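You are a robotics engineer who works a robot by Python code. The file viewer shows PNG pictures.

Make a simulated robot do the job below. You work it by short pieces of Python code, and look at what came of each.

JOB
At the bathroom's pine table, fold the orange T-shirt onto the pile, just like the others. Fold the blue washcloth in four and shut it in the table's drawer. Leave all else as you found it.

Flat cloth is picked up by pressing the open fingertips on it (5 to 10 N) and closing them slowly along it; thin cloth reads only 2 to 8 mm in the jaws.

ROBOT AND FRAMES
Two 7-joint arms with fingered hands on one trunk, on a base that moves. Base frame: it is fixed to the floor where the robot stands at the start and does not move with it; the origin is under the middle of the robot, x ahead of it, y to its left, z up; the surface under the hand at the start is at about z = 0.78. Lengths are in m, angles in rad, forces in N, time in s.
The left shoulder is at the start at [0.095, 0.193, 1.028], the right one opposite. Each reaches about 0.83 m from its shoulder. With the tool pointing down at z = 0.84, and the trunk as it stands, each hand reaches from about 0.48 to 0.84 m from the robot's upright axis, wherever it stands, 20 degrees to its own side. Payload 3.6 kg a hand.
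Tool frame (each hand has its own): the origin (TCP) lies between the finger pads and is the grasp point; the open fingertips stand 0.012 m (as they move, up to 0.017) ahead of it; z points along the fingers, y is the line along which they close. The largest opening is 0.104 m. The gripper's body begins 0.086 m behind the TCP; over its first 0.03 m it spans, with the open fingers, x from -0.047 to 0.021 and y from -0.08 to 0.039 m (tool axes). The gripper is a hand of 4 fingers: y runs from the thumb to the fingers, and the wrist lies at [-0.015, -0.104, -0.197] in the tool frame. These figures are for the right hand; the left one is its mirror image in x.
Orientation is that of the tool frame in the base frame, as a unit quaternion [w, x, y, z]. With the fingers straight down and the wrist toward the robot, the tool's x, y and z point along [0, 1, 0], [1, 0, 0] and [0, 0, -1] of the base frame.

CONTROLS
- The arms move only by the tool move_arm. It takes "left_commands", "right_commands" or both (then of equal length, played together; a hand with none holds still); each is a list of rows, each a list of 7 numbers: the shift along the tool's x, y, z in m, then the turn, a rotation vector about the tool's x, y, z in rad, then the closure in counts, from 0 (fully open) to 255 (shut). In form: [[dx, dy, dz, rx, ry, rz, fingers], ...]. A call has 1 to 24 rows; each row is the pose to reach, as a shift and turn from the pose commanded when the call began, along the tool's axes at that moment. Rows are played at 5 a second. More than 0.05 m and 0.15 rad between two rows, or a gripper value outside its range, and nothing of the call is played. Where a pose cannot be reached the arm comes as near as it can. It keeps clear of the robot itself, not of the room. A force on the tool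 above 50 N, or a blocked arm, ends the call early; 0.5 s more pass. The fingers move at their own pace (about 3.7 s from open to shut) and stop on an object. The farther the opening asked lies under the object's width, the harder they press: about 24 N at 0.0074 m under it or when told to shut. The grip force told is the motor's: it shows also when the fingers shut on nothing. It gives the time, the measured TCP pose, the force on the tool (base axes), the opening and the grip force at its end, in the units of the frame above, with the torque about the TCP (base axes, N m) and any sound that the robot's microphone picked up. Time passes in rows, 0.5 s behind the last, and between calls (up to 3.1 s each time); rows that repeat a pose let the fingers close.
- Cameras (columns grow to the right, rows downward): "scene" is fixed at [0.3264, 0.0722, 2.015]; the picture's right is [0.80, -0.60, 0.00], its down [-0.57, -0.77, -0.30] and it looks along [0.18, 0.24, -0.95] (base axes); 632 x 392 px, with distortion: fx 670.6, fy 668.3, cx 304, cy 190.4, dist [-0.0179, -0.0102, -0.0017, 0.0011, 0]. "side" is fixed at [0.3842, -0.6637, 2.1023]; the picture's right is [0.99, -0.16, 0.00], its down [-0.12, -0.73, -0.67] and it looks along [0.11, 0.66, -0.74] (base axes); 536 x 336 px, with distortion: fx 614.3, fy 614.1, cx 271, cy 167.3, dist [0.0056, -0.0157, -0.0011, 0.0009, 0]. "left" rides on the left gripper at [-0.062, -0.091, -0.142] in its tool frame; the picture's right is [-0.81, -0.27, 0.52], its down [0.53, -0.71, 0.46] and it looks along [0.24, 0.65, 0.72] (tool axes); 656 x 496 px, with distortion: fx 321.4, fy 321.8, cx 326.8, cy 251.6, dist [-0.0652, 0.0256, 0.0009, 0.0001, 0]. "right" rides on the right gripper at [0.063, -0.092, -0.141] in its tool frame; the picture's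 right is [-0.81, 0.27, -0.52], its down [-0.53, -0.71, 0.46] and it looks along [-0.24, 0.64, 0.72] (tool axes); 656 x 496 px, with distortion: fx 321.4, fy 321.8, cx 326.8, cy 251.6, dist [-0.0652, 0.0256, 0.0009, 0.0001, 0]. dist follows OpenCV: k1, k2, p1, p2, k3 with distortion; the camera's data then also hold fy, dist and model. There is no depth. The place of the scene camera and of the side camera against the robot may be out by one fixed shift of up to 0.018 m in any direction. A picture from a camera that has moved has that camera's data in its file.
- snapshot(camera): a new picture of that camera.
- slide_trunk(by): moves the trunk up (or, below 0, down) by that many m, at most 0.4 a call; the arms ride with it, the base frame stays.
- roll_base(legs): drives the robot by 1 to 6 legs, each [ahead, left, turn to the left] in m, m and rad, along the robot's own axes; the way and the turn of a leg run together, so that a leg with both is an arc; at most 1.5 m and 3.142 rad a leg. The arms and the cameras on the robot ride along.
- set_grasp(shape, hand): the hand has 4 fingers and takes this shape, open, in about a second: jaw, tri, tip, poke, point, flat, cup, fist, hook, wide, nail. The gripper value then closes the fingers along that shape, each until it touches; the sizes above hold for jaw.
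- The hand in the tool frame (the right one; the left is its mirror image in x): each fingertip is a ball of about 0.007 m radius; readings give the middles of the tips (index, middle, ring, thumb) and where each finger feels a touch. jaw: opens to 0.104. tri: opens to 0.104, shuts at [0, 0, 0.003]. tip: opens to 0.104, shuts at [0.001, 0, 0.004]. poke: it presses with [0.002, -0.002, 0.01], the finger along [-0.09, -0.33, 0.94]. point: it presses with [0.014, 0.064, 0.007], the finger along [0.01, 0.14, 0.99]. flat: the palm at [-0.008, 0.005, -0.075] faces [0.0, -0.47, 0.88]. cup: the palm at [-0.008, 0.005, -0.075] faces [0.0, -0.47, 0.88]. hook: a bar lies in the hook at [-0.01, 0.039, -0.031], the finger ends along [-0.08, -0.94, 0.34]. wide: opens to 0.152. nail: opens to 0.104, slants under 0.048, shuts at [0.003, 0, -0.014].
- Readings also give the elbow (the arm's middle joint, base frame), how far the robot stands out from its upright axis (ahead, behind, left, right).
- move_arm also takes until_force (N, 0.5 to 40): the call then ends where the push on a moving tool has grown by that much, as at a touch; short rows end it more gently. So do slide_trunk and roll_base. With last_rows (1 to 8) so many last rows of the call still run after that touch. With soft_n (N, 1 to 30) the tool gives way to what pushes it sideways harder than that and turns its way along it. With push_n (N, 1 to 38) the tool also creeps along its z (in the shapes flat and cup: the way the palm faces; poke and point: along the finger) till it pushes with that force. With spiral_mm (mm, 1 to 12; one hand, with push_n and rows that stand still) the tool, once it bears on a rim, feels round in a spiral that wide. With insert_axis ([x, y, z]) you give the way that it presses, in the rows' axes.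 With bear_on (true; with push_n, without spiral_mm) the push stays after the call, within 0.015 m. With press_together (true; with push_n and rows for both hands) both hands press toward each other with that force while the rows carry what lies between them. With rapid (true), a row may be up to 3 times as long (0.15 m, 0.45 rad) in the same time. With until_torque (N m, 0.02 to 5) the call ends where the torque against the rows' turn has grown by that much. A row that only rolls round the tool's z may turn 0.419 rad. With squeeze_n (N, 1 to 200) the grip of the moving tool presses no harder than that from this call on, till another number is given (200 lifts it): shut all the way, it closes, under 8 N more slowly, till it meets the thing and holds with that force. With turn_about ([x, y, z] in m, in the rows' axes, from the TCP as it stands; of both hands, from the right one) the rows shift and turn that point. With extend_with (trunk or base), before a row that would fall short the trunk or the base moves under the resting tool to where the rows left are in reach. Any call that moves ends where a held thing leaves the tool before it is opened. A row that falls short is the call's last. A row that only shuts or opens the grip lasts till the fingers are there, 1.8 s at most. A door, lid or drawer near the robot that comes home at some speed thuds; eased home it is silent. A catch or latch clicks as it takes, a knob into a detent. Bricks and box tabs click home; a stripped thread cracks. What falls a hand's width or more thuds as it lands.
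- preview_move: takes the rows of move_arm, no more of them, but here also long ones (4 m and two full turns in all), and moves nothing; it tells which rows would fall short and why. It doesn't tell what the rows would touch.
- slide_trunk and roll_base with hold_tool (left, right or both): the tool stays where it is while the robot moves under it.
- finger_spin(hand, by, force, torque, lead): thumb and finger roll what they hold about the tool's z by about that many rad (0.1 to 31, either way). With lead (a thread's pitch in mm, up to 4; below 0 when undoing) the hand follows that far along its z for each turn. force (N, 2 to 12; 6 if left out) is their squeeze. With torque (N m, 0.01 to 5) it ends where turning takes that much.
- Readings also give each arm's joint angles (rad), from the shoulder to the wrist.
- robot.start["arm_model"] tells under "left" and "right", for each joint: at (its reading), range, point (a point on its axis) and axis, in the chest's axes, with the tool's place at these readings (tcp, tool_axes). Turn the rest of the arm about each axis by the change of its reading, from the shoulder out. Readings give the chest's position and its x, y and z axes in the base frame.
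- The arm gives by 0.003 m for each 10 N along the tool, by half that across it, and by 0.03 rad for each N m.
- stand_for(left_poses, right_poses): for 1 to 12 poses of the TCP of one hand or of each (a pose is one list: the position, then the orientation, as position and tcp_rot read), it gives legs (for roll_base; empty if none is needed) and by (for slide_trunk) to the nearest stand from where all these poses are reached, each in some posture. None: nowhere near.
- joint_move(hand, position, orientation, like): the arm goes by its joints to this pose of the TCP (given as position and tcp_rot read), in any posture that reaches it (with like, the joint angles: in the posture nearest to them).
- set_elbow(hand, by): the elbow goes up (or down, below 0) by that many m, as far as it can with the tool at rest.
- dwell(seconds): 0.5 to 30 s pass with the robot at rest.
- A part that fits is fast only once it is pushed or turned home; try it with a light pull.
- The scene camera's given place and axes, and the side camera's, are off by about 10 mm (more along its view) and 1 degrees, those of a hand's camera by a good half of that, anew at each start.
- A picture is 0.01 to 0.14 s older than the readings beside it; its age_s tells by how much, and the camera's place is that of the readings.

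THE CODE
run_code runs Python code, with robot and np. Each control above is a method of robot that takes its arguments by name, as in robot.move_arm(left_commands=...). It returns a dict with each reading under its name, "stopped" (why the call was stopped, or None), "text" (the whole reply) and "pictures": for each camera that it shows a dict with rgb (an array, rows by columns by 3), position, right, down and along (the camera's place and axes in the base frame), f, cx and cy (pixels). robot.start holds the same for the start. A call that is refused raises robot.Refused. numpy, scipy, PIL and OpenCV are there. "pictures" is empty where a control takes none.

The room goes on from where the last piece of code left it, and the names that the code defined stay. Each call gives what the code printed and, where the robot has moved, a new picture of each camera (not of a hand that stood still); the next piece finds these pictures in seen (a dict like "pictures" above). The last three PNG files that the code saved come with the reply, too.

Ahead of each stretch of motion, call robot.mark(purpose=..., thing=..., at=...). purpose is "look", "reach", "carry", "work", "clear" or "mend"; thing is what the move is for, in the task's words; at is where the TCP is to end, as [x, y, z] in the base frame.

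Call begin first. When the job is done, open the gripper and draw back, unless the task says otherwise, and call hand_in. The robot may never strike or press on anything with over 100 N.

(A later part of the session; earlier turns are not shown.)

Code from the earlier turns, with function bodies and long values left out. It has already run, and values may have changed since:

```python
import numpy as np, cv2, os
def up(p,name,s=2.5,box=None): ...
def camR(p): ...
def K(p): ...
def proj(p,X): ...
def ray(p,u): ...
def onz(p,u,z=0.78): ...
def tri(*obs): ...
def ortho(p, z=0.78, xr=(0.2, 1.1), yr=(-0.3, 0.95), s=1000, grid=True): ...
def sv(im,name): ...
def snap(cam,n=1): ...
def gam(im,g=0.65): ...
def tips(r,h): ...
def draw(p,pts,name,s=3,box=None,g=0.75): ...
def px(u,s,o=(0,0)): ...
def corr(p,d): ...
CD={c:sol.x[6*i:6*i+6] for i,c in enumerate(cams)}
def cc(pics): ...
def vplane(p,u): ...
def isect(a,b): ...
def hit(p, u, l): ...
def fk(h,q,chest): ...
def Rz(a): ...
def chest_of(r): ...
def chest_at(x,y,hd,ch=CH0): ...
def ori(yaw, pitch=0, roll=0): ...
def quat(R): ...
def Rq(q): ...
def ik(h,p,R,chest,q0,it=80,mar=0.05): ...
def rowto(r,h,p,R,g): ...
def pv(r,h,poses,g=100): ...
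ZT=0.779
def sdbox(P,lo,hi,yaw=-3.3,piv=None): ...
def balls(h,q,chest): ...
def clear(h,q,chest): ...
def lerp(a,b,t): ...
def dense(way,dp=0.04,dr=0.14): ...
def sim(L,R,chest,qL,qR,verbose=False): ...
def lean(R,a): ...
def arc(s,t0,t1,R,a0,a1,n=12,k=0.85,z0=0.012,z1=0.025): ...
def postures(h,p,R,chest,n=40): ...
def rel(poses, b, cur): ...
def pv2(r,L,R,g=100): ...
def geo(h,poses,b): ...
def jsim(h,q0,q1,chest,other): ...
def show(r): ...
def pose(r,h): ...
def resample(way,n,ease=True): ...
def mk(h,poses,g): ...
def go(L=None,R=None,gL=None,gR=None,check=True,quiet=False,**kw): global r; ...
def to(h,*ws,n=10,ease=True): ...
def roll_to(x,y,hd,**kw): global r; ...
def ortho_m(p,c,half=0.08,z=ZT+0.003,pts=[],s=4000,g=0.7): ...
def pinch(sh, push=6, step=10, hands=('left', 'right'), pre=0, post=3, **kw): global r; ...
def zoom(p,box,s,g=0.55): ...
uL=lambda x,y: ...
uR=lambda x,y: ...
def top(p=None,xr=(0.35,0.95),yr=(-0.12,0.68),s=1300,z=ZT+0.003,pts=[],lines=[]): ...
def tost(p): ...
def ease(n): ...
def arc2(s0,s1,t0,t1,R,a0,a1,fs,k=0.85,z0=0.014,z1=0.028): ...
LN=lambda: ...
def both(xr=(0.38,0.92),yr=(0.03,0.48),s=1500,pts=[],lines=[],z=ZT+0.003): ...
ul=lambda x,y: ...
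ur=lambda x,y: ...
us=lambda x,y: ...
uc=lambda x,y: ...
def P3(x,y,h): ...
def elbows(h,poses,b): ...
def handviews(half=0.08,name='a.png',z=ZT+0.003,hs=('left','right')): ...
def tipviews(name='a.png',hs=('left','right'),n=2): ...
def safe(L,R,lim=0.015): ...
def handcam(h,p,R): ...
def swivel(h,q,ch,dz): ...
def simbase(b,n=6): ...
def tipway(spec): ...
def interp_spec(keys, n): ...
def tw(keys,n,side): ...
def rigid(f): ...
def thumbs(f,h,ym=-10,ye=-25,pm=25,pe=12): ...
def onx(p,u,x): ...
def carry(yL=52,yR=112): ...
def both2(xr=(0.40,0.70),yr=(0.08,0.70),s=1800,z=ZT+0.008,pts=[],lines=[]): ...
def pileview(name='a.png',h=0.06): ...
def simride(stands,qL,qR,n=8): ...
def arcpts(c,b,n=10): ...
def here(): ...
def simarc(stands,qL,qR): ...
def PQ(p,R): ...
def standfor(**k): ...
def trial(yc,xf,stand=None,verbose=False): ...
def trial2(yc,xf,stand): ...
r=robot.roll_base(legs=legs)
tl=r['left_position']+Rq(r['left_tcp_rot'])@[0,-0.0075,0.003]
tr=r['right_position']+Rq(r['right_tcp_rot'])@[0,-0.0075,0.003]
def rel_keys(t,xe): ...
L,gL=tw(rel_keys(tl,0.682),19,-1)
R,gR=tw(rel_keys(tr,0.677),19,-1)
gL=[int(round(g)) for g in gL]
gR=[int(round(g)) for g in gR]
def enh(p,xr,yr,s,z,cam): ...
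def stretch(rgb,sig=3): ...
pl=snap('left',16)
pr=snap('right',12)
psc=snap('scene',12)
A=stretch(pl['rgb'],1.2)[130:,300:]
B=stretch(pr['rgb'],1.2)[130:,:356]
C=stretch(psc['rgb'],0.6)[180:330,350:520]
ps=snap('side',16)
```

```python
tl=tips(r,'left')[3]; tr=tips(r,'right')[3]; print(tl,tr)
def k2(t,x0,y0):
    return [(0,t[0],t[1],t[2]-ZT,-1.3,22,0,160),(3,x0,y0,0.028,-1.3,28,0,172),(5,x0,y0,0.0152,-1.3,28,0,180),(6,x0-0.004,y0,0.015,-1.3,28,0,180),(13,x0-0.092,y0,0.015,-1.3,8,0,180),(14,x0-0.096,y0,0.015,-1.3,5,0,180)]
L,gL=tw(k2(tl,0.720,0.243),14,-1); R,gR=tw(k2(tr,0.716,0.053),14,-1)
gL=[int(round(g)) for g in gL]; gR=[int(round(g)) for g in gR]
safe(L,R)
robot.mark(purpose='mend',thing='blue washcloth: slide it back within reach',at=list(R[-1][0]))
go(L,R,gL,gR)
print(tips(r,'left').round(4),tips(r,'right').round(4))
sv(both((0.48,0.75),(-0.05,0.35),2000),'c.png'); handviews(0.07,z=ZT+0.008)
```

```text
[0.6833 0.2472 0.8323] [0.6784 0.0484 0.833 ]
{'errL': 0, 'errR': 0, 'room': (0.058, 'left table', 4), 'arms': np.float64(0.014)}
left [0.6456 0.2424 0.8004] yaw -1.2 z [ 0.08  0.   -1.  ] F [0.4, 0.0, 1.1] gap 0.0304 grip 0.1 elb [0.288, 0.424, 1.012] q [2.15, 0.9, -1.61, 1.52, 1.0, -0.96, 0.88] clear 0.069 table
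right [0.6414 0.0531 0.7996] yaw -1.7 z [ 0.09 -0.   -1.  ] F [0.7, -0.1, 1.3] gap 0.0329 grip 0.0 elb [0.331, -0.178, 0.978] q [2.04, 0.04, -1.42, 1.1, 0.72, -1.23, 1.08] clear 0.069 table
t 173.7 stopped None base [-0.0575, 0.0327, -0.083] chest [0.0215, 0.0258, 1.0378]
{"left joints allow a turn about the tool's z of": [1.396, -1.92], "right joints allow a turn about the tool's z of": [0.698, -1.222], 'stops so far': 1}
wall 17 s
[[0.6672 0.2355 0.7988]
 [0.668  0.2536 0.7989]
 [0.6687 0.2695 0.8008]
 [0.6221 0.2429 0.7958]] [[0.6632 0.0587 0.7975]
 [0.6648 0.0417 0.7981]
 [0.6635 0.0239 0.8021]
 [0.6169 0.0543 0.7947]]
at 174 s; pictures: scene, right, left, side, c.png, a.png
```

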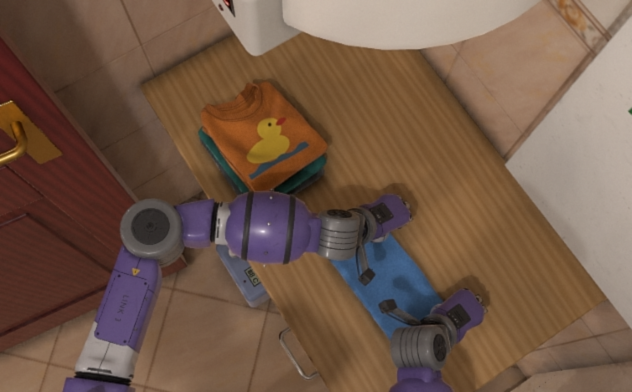

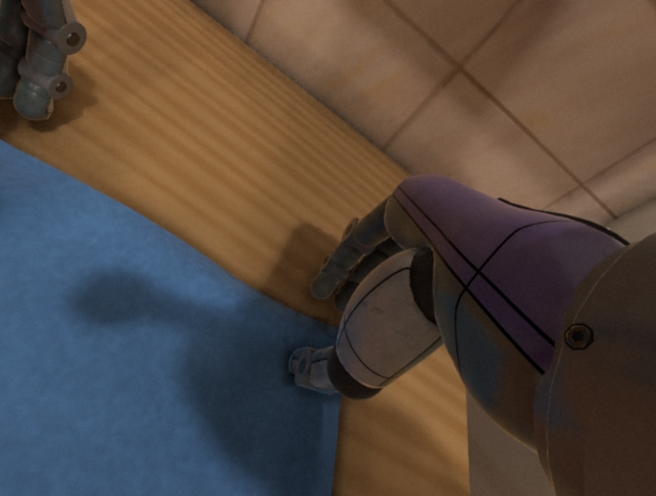

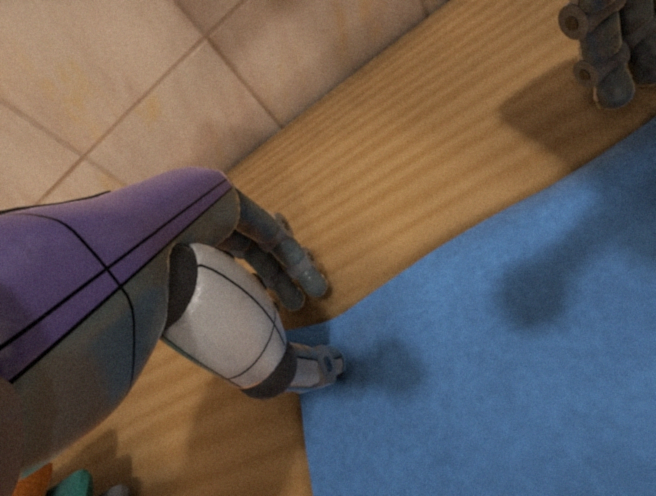

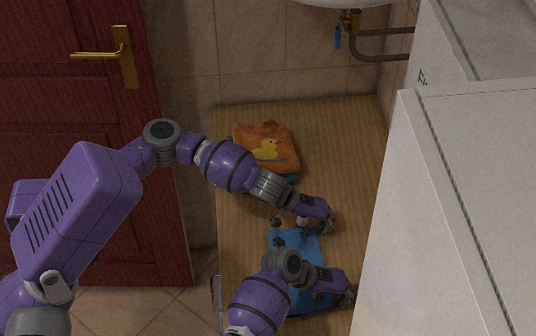

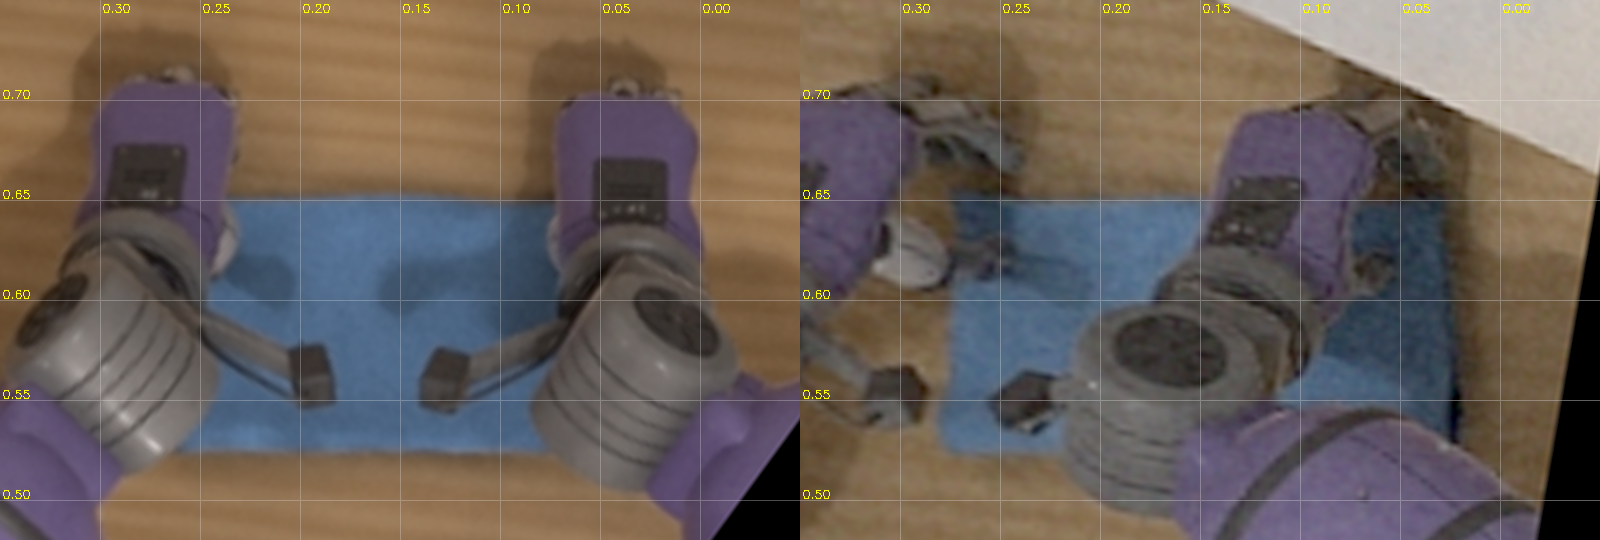

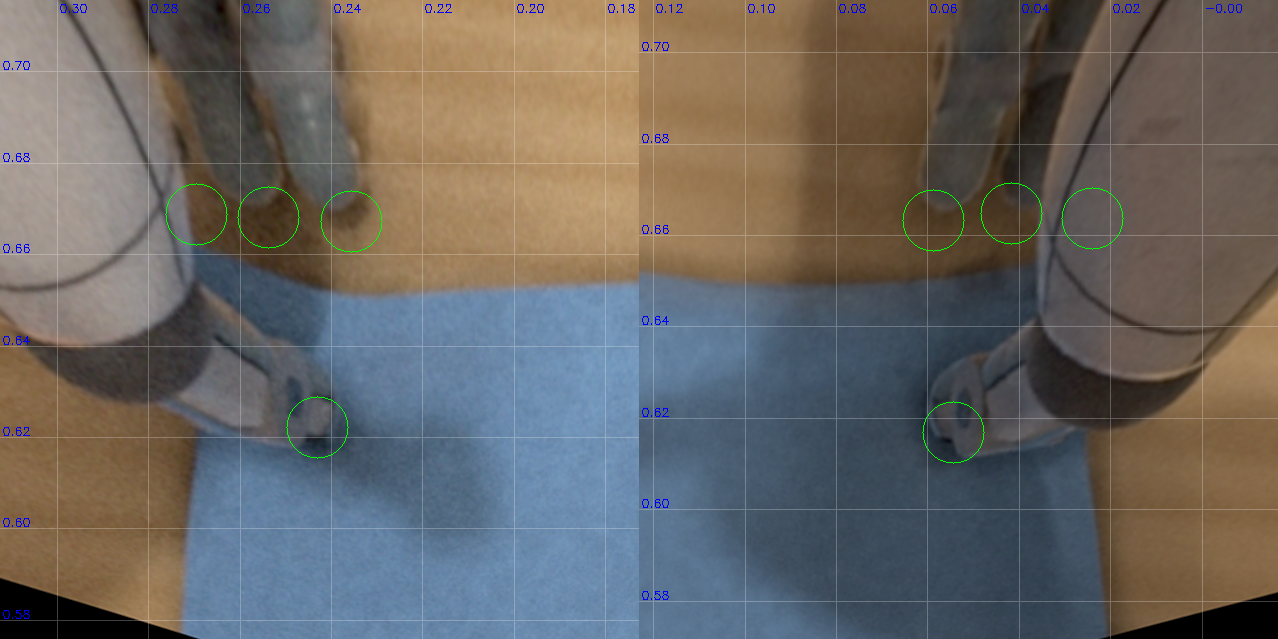

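```python
R2=ori(-90,5)
L=to('left',(P3(0.643,0.244,0.045),ori(-5,5)),(P3(0.61,0.255,0.06),ori(-50,5)),(P3(0.586,0.257,0.05),ori(-86,5)),(P3(0.585,0.257,0.033),R2),n=14)
R=to('right',(P3(0.638,0.051,0.045),ori(0,5)),(P3(0.58,-0.02,0.09),ori(20,5)),(P3(0.53,-0.065,0.10),ori(42,5)),n=14)
ch=chest_of(r)
w,ql,qr=sim(L,R,ch,r['left_joint angles'],r['right_joint angles'],True); print(w)
F=resample([(P3(0.585,0.24,0.016),R2),(P3(0.585,0.215,0.07),R2),(P3(0.585,0.15,0.10),R2),(P3(0.585,0.09,0.075),R2),(P3(0.585,0.06,0.03),R2),(P3(0.585,0.03,0.035),ori(-90,22))],10,False)
w,ql2,qr2=sim(F,None,ch,ql,qr,True); print(w)
print(robot.preview_move(left_commands=mk('left',L[1::2]+F,150),right_commands=mk('right',R[1::2]+[R[-1]]*10,150))['text'][:900])
```

```text
0  l e0.000 elb[0.28 0.43 1.02] q[ 2.2  0.9 -1.6  1.5  1.1 -1.   0.8] table 0.089 r e0.000 elb[ 0.33 -0.18  0.98] q[ 2.1  0.1 -1.4  1.1  0.7 -1.2  1.1] table 0.079 arms 0.022
1  l e0.000 elb[0.28 0.43 1.02] q[ 2.2  0.9 -1.6  1.5  1.1 -0.9  0.7] table 0.094 r e0.000 elb[ 0.33 -0.19  0.99] q[ 2.1  0.1 -1.4  1.1  0.8 -1.3  1. ] table 0.092 arms 0.035
2  l e0.000 elb[0.27 0.44 1.02] q[ 2.2  1.  -1.6  1.5  1.2 -0.9  0.5] table 0.096 r e0.000 elb[ 0.33 -0.21  0.99] q[ 2.1  0.1 -1.4  1.2  0.8 -1.3  1. ] table 0.099 arms 0.064
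3  l e0.000 elb[0.27 0.44 1.02] q[ 2.2  1.  -1.6  1.5  1.4 -0.8  0.3] table 0.098 r e0.000 elb[ 0.33 -0.23  0.99] q[ 2.1  0.2 -1.4  1.3  0.8 -1.3  1. ] table 0.107 arms 0.099
4  l e0.000 elb[0.27 0.45 1.02] q[ 2.2  1.  -1.5  1.5  1.5 -0.8  0.1] table 0.101 r e0.000 elb[ 0.32 -0.25  0.99] q[ 2.1  0.3 -1.4  1.4  0.9 -1.2  0.9] thandle 0.116 arms 0.138
5  l e0.000 elb[0.26 0.45 1.02] q[ 2.2  1.  -1.5  1.4  1.7 -0.9 -0.2] table 0.104 r e0.000 elb[ 0.31 -0.28  1.  ] q[ 2.1  0.4 -1.3  1.5  0.9 -1.2  0.8] thandle 0.109 arms 0.181
6  l e0.000 elb[0.27 0.45 1.02] q[ 2.1  1.  -1.5  1.4  1.8 -0.9 -0.4] table 0.106 r e0.000 elb[ 0.31 -0.3   1.  ] q[ 2.1  0.4 -1.3  1.6  1.  -1.2  0.8] thandle 0.107 arms 0.225
7  l e0.000 elb[0.27 0.44 1.01] q[ 2.1  1.  -1.4  1.3  1.9 -1.  -0.7] table 0.107 r e0.000 elb[ 0.3  -0.31  1.  ] q[ 2.1  0.5 -1.3  1.6  1.  -1.2  0.7] thandle 0.103 arms 0.257
8  l e0.000 elb[0.28 0.44 1.01] q[ 2.1  1.  -1.4  1.2  2.  -1.1 -0.9] table 0.105 r e0.000 elb[ 0.29 -0.33  1.  ] q[ 2.1  0.5 -1.3  1.7  1.1 -1.2  0.6] tall 0.100 arms 0.269
9  l e0.000 elb[0.28 0.43 1.01] q[ 2.1  0.9 -1.4  1.1  2.1 -1.2 -1. ] table 0.103 r e0.000 elb[ 0.28 -0.34  1.  ] q[ 2.1  0.6 -1.3  1.7  1.2 -1.1  0.5] tall 0.095 arms 0.269
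10  l e0.000 elb[0.29 0.42 1.01] q[ 2.1  0.9 -1.4  1.1  2.1 -1.3 -1.1] table 0.101 r e0.000 elb[ 0.28 -0.35  1.  ] q[ 2.1  0.6 -1.3  1.7  1.2 -1.1  0.4] tall 0.088 arms 0.269
11  l e0.000 elb[0.3  0.41 1.  ] q[ 2.1  0.8 -1.4  1.   2.1 -1.4 -1.3] table 0.099 r e0.000 elb[ 0.27 -0.36  1.  ] q[ 2.1  0.7 -1.3  1.7  1.3 -1.1  0.3] tall 0.084 arms 0.269
12  l e0.000 elb[0.3 0.4 1. ] q[ 2.1  0.8 -1.4  0.9  2.1 -1.4 -1.3] table 0.097 r e0.000 elb[ 0.27 -0.36  1.  ] q[ 2.1  0.7 -1.2  1.7  1.3 -1.1  0.3] tall 0.080 arms 0.269
13  l e0.000 elb[0.31 0.39 1.  ] q[ 2.1  0.8 -1.4  0.9  2.1 -1.5 -1.4] table 0.081 r e0.000 elb[ 0.26 -0.37  1.  ] q[ 2.1  0.7 -1.2  1.7  1.3 -1.1  0.2] tall 0.078 arms 0.269
{'errL': 0, 'errR': 0, 'room': (np.float64(0.078), 'right tall', 13), 'arms': np.float64(0.022)}
0  l e0.000 elb[0.31 0.39 1.  ] q[ 2.1  0.8 -1.4  0.9  2.1 -1.4 -1.4] table 0.095 tall 0.078 arms 0.269
1  l e0.000 elb[0.32 0.39 1.01] q[ 2.1  0.7 -1.4  1.   2.1 -1.5 -1.3] heater 0.102 tall 0.078 arms 0.258
2  l e0.000 elb[0.32 0.38 1.02] q[ 2.2  0.7 -1.4  1.   2.1 -1.4 -1.2] heater 0.096 tall 0.078 arms 0.228
3  l e0.000 elb[0.33 0.36 1.03] q[ 2.2  0.7 -1.4  1.   2.1 -1.4 -1.1] heater 0.099 tall 0.078 arms 0.198
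4  l e0.000 elb[0.34 0.35 1.02] q[ 2.2  0.6 -1.4  1.1  2.1 -1.3 -1.1] heater 0.119 tall 0.078 arms 0.168
5  l e0.000 elb[0.34 0.34 1.01] q[ 2.1  0.6 -1.4  1.1  2.1 -1.3 -1.1] table 0.117 tall 0.078 arms 0.143
6  l e0.000 elb[0.35 0.33 1.  ] q[ 2.1  0.5 -1.4  1.1  2.1 -1.2 -1.1] table 0.089 tall 0.078 arms 0.132
7  l e0.000 elb[0.35 0.32 0.99] q[ 2.   0.5 -1.4  1.1  2.1 -1.2 -1.1] table 0.077 tall 0.078 arms 0.129
8  l e0.000 elb[0.34 0.33 0.97] q[ 2.   0.5 -1.3  1.   2.2 -1.1 -1.2] table 0.074 tall 0.078 arms 0.128
9  l e0.000 elb[0.34 0.33 0.96] q[ 1.9  0.5 -1.3  1.   2.2 -1.1 -1.2] table 0.071 tall 0.078 arms 0.127
{'errL': 0, 'errR': 0, 'room': (np.float64(0.071), 'left table', 9), 'arms': np.float64(0.127)}
every row is in reach
left fingertips at the last pose, as now bent (base frame): [[0.58, 0.008, 0.817], [0.597, 0.008, 0.817], [0.613, 0.009, 0.821], [0.586, 0.051, 0.801]]
right fingertips at the last pose, as now bent (base frame): [[0.544, -0.046, 0.876], [0.556, -0.058, 0.876], [0.567, -0.071, 0.88], [0.513, -0.082, 0.873]]
at 174 s; pictures: scene, side
```

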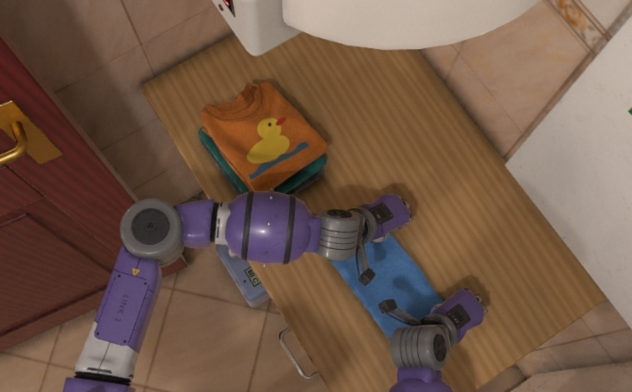

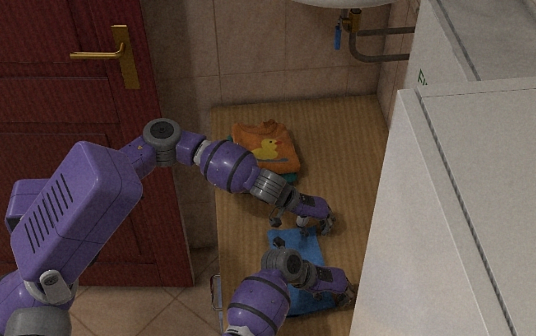

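```python
R2=ori(-90,6.5)
L=to('left',(P3(0.643,0.244,0.045),ori(-5,5)),(P3(0.61,0.255,0.06),ori(-50,5)),(P3(0.586,0.257,0.05),ori(-86,6)),(P3(0.585,0.2565,0.034),R2),n=15)
R=to('right',(P3(0.638,0.051,0.045),ori(0,5)),(P3(0.58,-0.02,0.09),ori(20,5)),(P3(0.53,-0.065,0.10),ori(42,5)),n=15)
safe(L,R)
robot.mark(purpose='reach',thing='blue washcloth, its left short edge',at=list(P3(0.585,0.2565,0.017)))
go(L,R,[180,180,170,160,150]+[145]*10,[180,180,170,160]+[150]*11)
print(tips(r,'left').round(4))
sv(both((0.48,0.75),(-0.05,0.35),2000),'c.png'); handviews(0.09,z=ZT+0.008,hs=('left',))
```

```text
{'errL': 0, 'errR': 0, 'room': (0.078, 'right table', 0), 'arms': np.float64(0.022)}
left [0.5855 0.2565 0.8119] yaw -89.9 z [ 0.   -0.12 -0.99] F [-0.4, 0.0, 0.0] gap 0.0445 grip 0.2 elb [0.311, 0.393, 0.993] q [2.05, 0.77, -1.31, 0.84, 2.14, -1.5, -1.46] clear 0.080 table
right [ 0.5304 -0.0656  0.8785] yaw 42.0 z [ 0.07  0.06 -1.  ] F [0.6, 0.4, -0.1] gap 0.0425 grip 0.1 elb [0.261, -0.367, 0.996] q [2.06, 0.7, -1.24, 1.75, 1.34, -1.1, 0.22] clear 0.078 tall
t 177.2 stopped None base [-0.0575, 0.0327, -0.083] chest [0.0218, 0.0258, 1.0373]
{"left joints allow a turn about the tool's z of": [0.349, -4.014], "right joints allow a turn about the tool's z of": [3.142, -1.745], 'stops so far': 1}
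wall 6 s
[[0.5803 0.2273 0.8117]
 [0.5966 0.2274 0.8115]
 [0.6136 0.2266 0.8141]
 [0.5855 0.286  0.8056]]
at 177 s; pictures: scene, right, left, side, c.png, a.png
```

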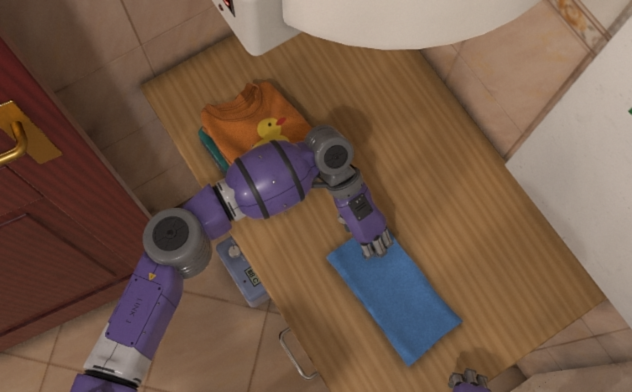

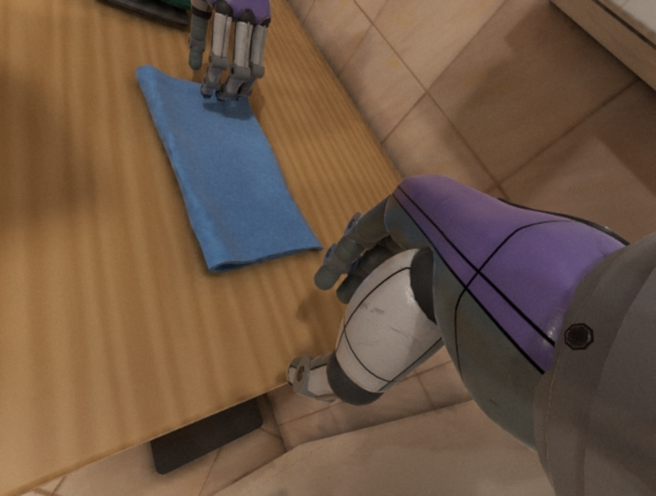

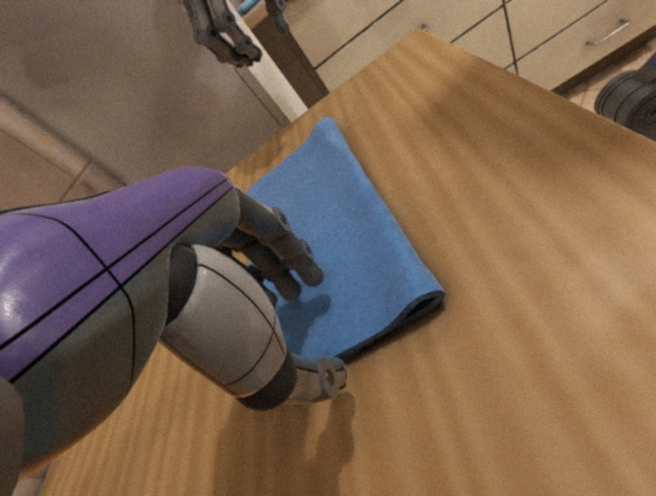

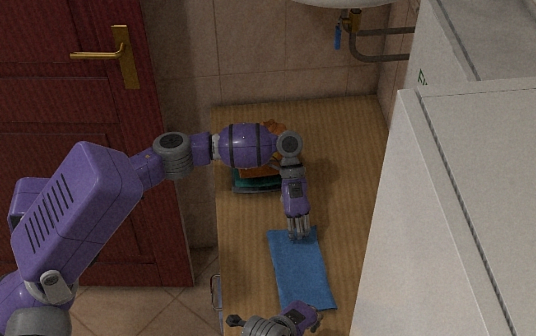

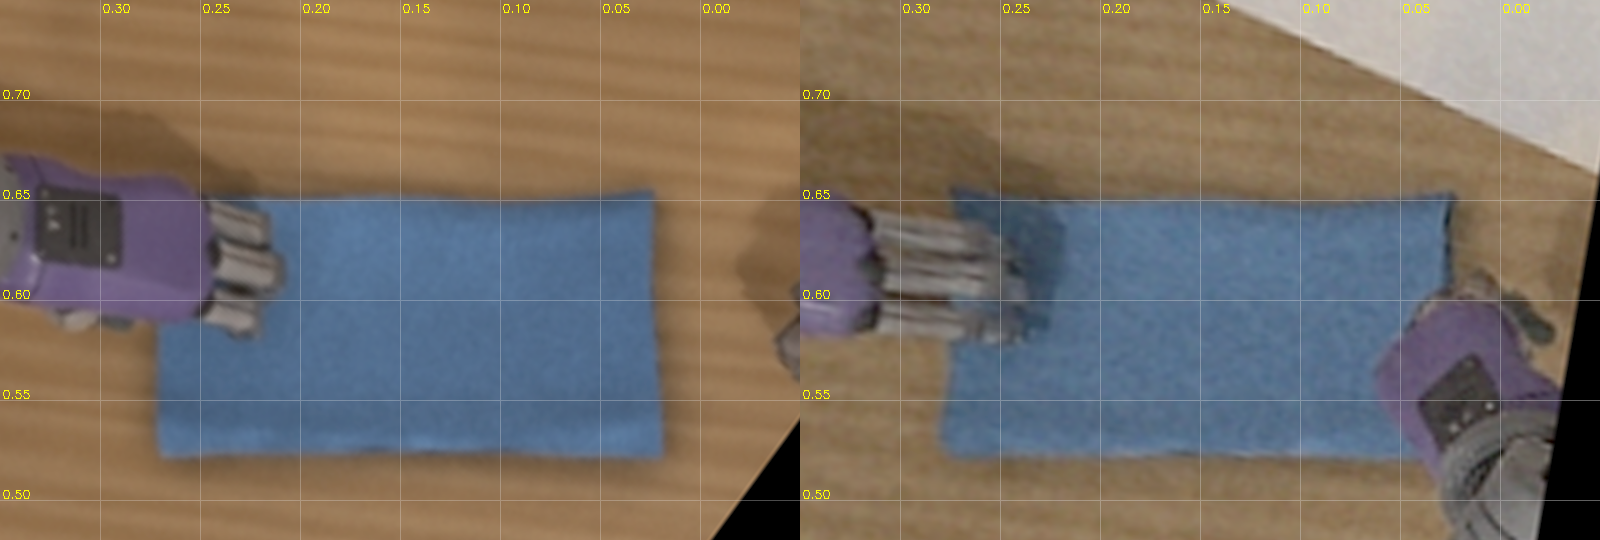

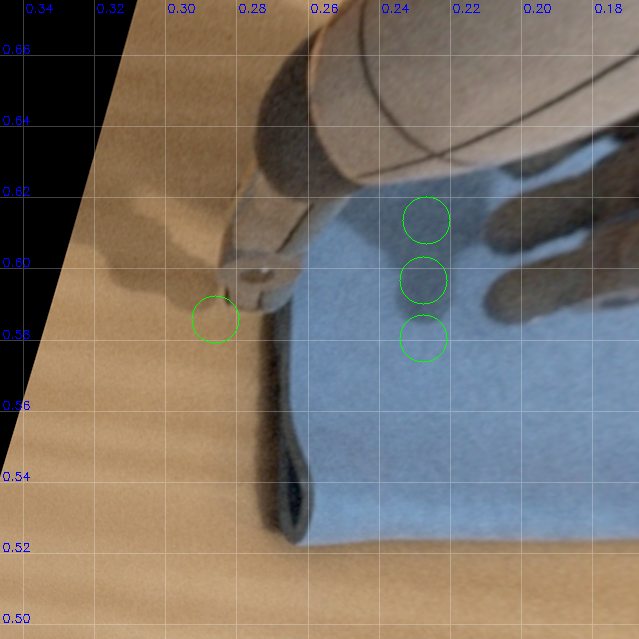

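```python
pr=snap('right',6); sv(zoom(pr,(190,200,350,300),8,0.6),'b.png')
L=to('left',(P3(0.585,0.252,0.021),R2),n=3)
go(L,None,145,quiet=True); print(r['left_force'])
go([pose(r,'left')]*4,None,push_n=6,check=False,quiet=True)
print(r['left_position'],r['left_force'],r['left_ft_torque']); print(tips(r,'left').round(4))
robot.mark(purpose='work',thing='blue washcloth: pinch the left short edge',at=list(P3(0.585,0.235,0.016)))
pinch({'left':0.85},hands=('left',),step=11,post=2,squeeze_n=16)
pl=snap('left',6); sv(zoom(pl,(200,150,520,420),4,0.6),'a.png')
```

```text
right diff 2.6309582349855756 None
[0.1, -0.2, -0.3]
[0.5852, 0.2517, 0.7953] [0.3, 0.5, 7.8] [0.2, 0.04, -0.05]
[[0.5797 0.2225 0.7949]
 [0.596  0.2225 0.7946]
 [0.613  0.2216 0.7971]
 [0.5855 0.2812 0.7893]]
left [0.5845 0.2336 0.7951] yaw -90.3 z [-0.   -0.11 -0.99] F [-0.7, 1.4, 6.7] gap 0.0108 grip 15.8 elb [0.313, 0.387, 0.983] q [2.0, 0.75, -1.3, 0.88, 2.12, -1.45, -1.43] clear 0.063 table
right [ 0.5301 -0.0656  0.8788] yaw 42.0 z [ 0.07  0.06 -1.  ] F [0.8, 0.4, -0.1] gap 0.0425 grip 0.0 elb [0.262, -0.367, 0.996] q [2.06, 0.7, -1.24, 1.75, 1.34, -1.1, 0.22] clear 0.078 tall
t 182.2 stopped None base [-0.0575, 0.0327, -0.083] chest [0.0212, 0.0258, 1.0374]
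{'left_mean force': [-0.19, 1.86, 6.59], 'right_mean force': [0.7, 0.5, -0.12], "left joints allow a turn about the tool's z of": [0.349, -3.84], 'stops so far': 1}
wall 13
[[-0.0054, 0.012, 0.004], [0.0107, 0.0115, 0.0034], [0.0269, 0.008, -0.0005], [-0.0027, -0.0048, 0.0007]]
left diff 17.985363599855756 None
at 182 s; pictures: scene, left, side, b.png, a.png
```

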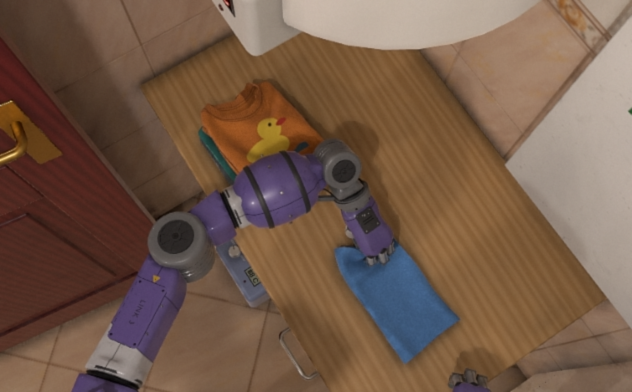

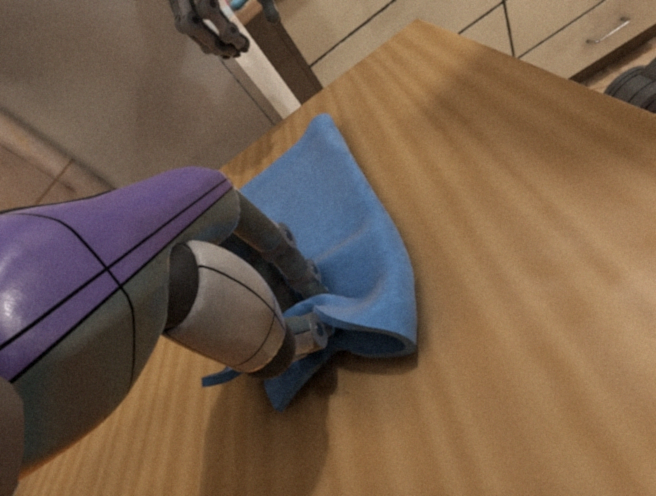

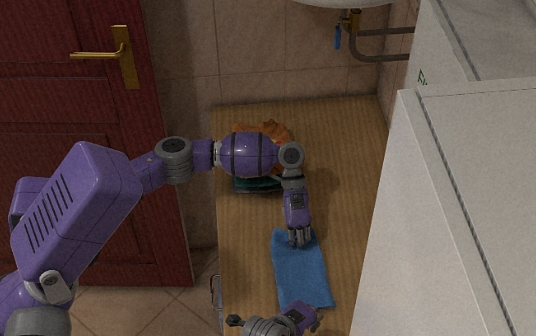

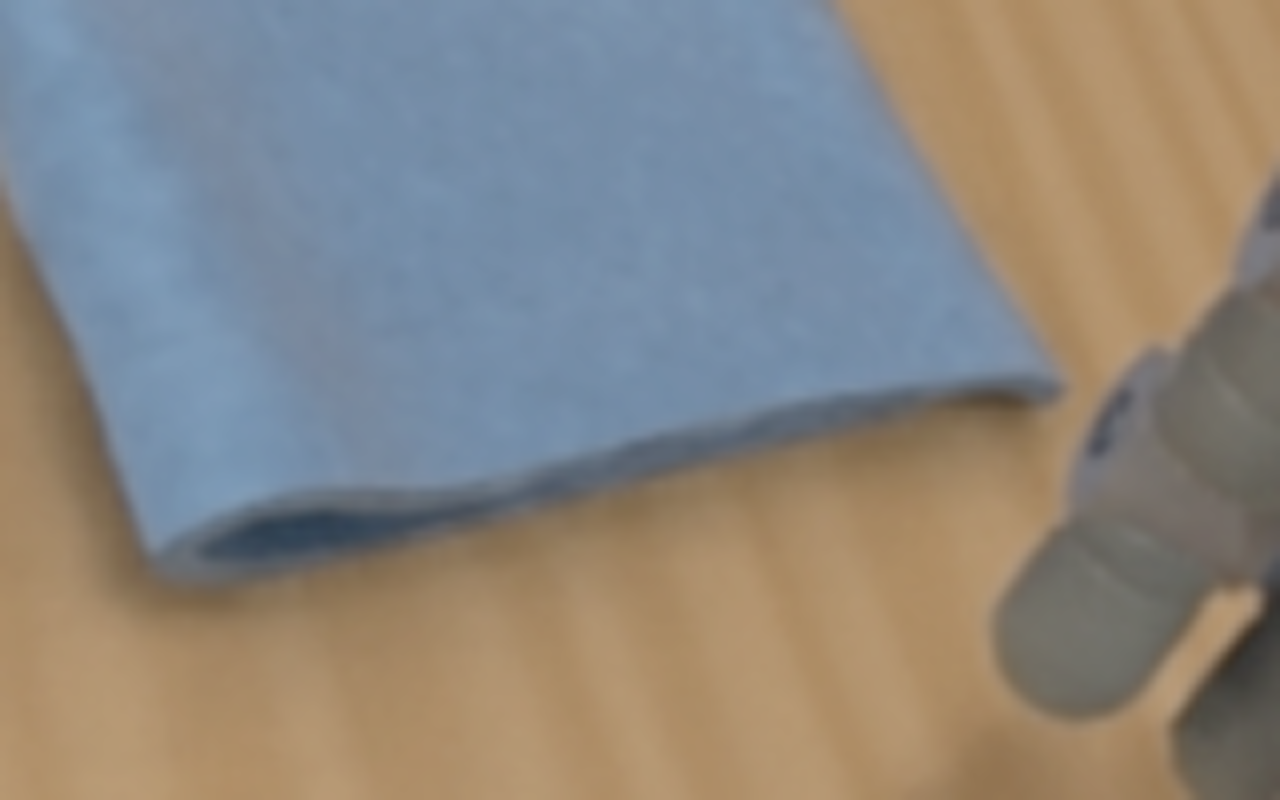

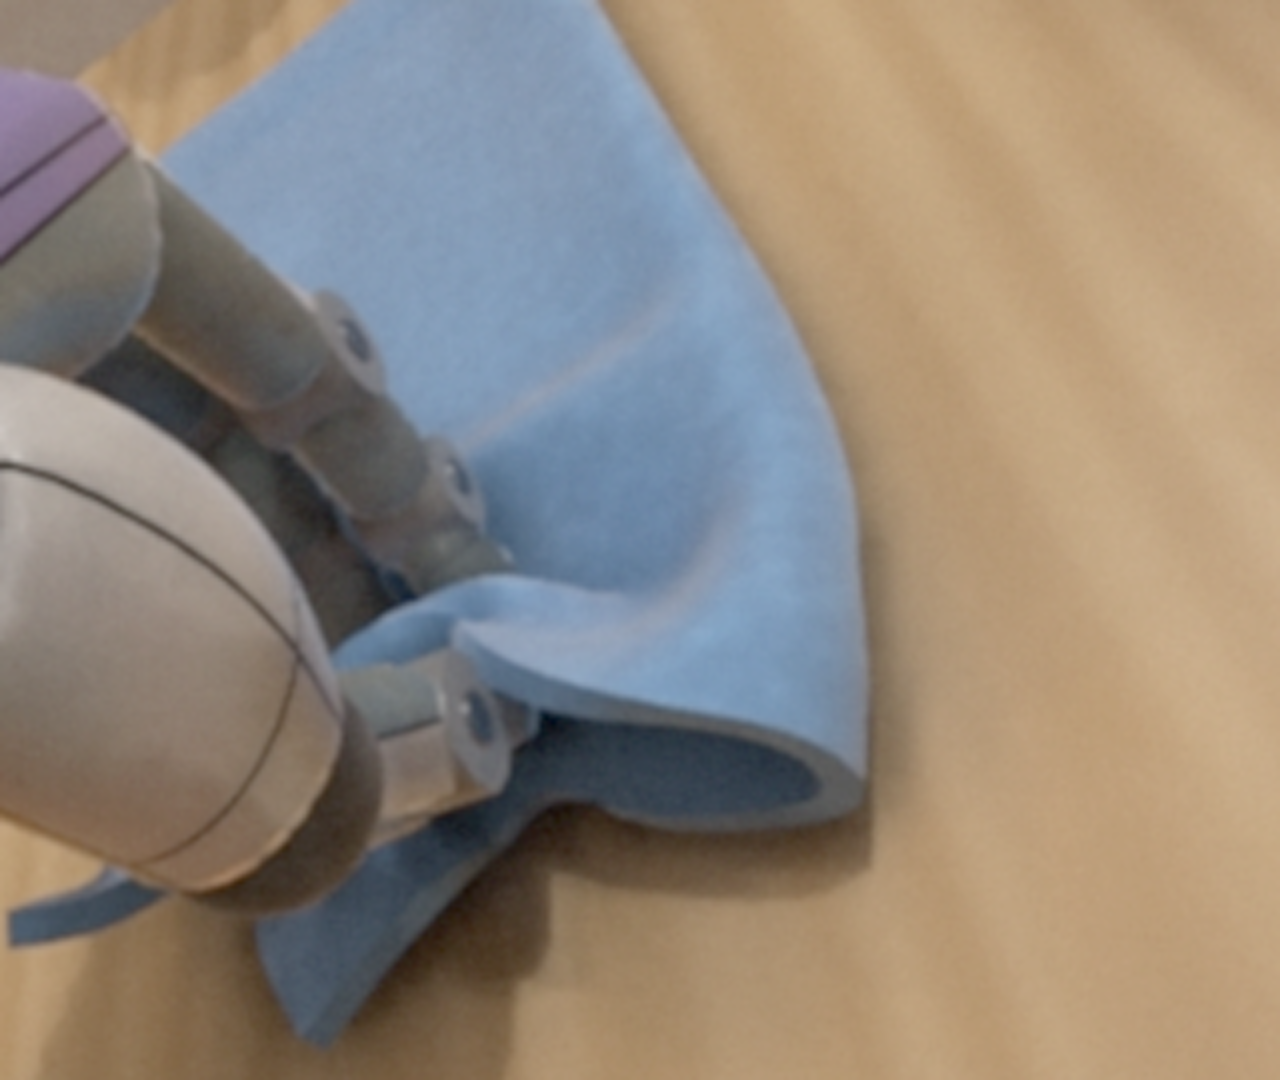

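```python
pr=snap('right',6); sv(zoom(pr,(120,20,300,160),7,0.6),'b.png')
ps=snap('side',10); sv(zoom(ps,(260,205,340,275),12,0.6),'c.png')
pl=snap('left',12); sv(zoom(pl,(240,280,400,420),8,0.45),'a.png')
print(r['text'][:900])
```

```text
right diff 1.429054386309992 None
side diff 3.0003220504619756 None
left diff 7.538806386047732 None
time_s: 182.2
left_position: [0.5845, 0.2336, 0.7951]
left_tcp_rot: [0.057, 0.998, -0.003, -0.002]
left_force: [-0.7, 1.4, 6.7]
left_mean force: [-0.19, 1.86, 6.59]
left_ft_torque: [-0.03, 0.04, -0.06]
left_finger_gap: 0.0108
left_grip_force: 15.8
left_shape: jaw
left_fingertips: [[-0.0054, 0.012, 0.004], [0.0107, 0.0115, 0.0034], [0.0269, 0.008, -0.0005], [-0.0027, -0.0048, 0.0007]]
left_joint angles: [2.005, 0.747, -1.299, 0.878, 2.121, -1.45, -1.428]
left_elbow: [0.313, 0.387, 0.983]
right_position: [0.5301, -0.0656, 0.8788]
right_tcp_rot: [0.018, 0.406, 0.913, 0.043]
right_force: [0.8, 0.4, -0.1]
right_mean force: [0.7, 0.5, -0.12]
right_ft_torque: [-0.03, 0.1, 0.03]
right_finger_gap: 0.0425
right_grip_force: 0.0
right_shape: jaw
right_fingertips: [[0.0062, 0.0282, 0.0046], [-0.0108, 0.028, 0.0039], [-0.0284, 0.0281, 0.0009], [-0.0003, -0.0294, 0.003]]
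right_joint angles: [2.059, 0.6
at 182 s; pictures: b.png, c.png, a.png
```

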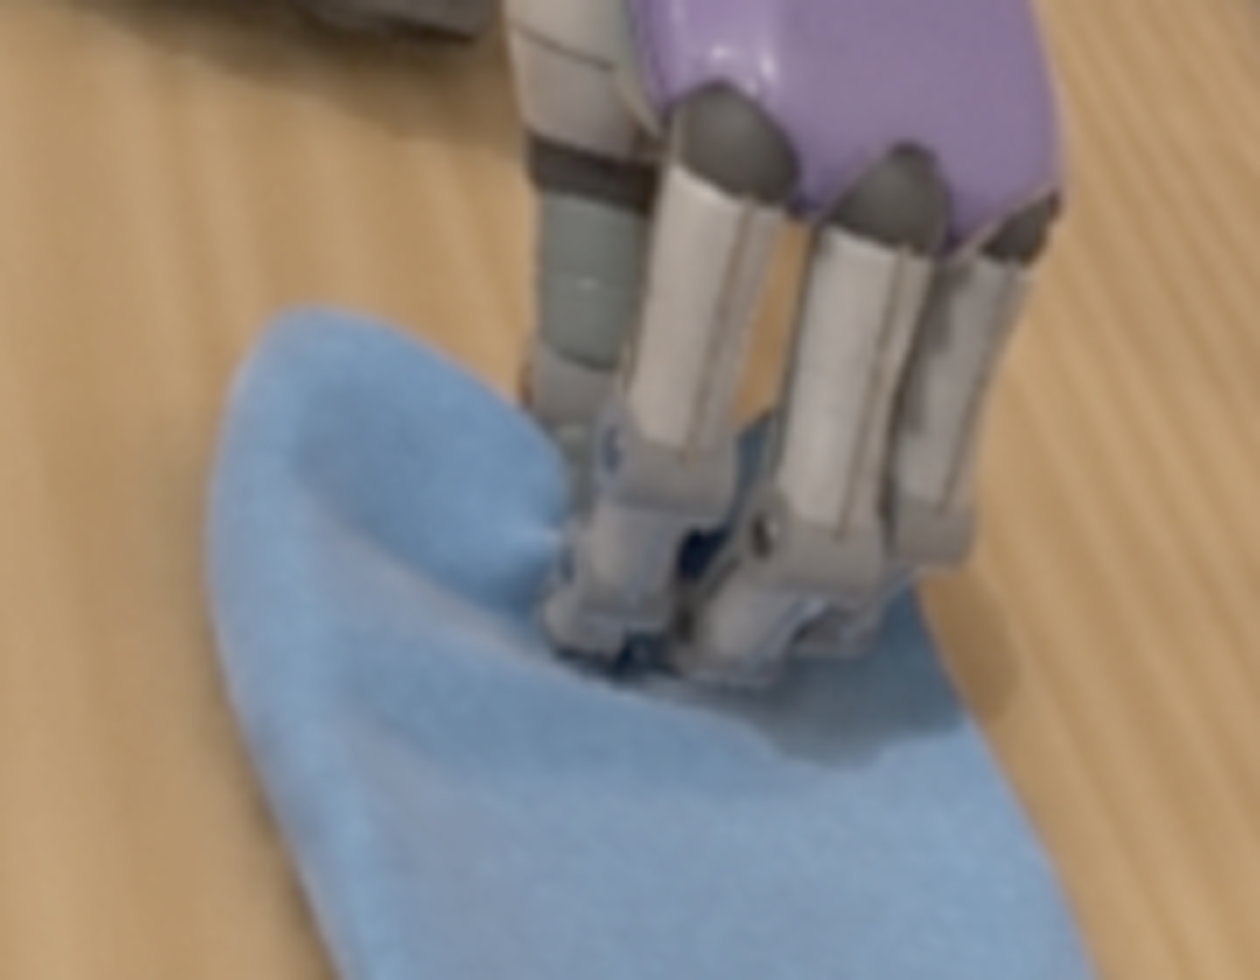

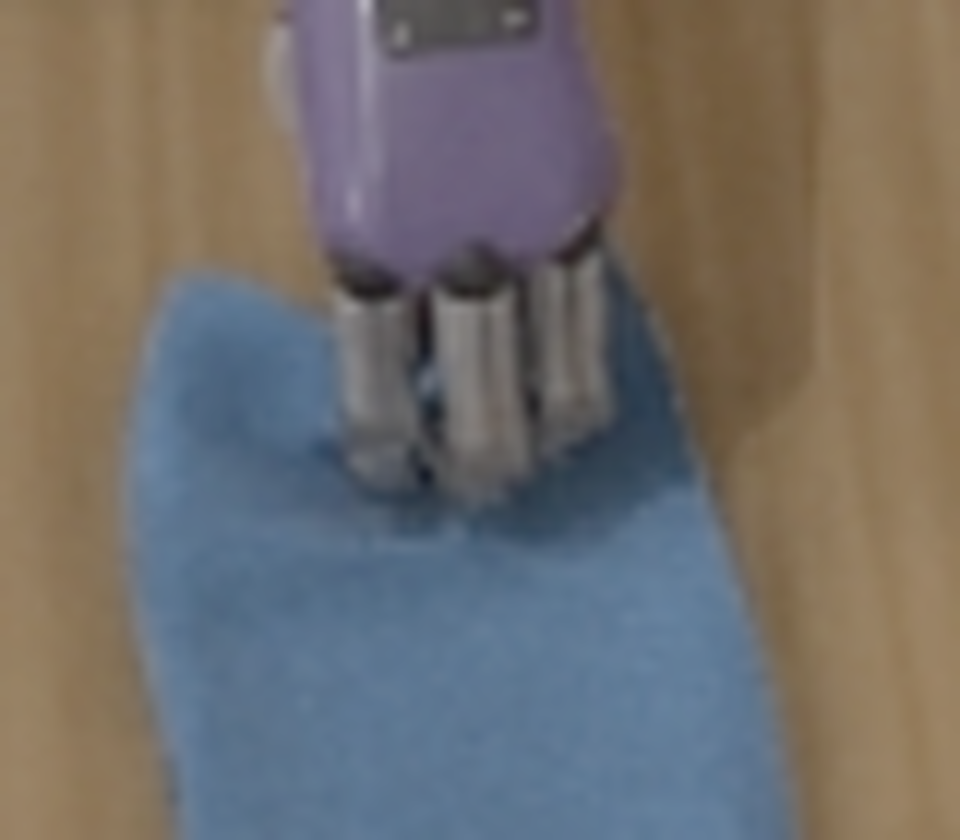

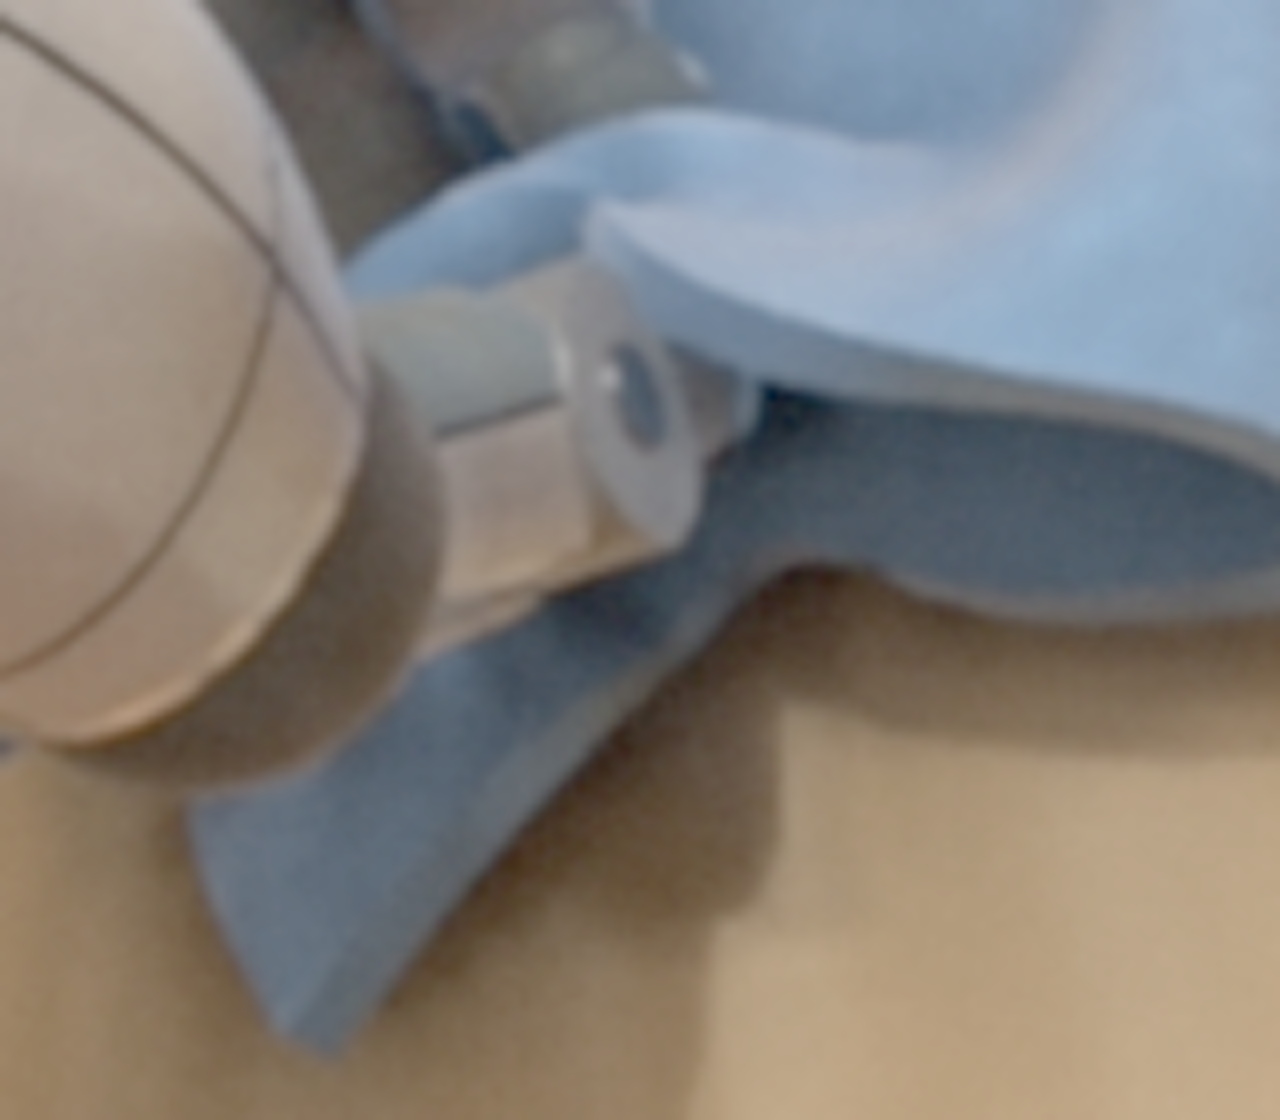

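```python
robot.mark(purpose='work',thing='blue washcloth: second fold, left edge onto right edge',at=list(P3(0.585,0.062,0.03)))
L=to('left',(P3(0.5845,0.232,0.035),R2),(P3(0.5845,0.222,0.06),R2),n=6)
go(L,None); print(r['left_fingertips'])
pl=snap('left',6); sv(zoom(pl,(180,170,500,470),3.5,0.55),'a.png')
pr=snap('right',4); sv(zoom(pr,(100,0,340,180),5,0.6),'b.png')
```

```text
left [0.5847 0.2222 0.8361] yaw -89.8 z [ 0.   -0.1  -0.99] F [-0.3, -0.2, -0.4] gap 0.0073 grip 15.6 elb [0.314, 0.389, 0.999] q [2.07, 0.76, -1.28, 0.95, 2.1, -1.47, -1.32] clear 0.105 table
right [ 0.5306 -0.0656  0.8786] yaw 42.0 z [ 0.07  0.06 -1.  ] F [0.9, 0.5, -0.2] gap 0.0425 grip 0.1 elb [0.262, -0.367, 0.996] q [2.06, 0.7, -1.24, 1.75, 1.34, -1.1, 0.22] clear 0.077 tall
t 183.8 stopped None base [-0.0575, 0.0327, -0.083] chest [0.0218, 0.0258, 1.0373]
{"left joints allow a turn about the tool's z of": [0.349, -3.84], 'stops so far': 1}
wall 6 s
[[-0.0054, 0.012, 0.004], [0.0111, 0.0109, 0.0037], [0.0269, 0.0059, -0.0007], [-0.0021, -0.0038, 0.0016]]
left diff 3.040828661814844 None
right diff 6.2435387572121686 None
at 184 s; pictures: scene, left, side, a.png, b.png
```

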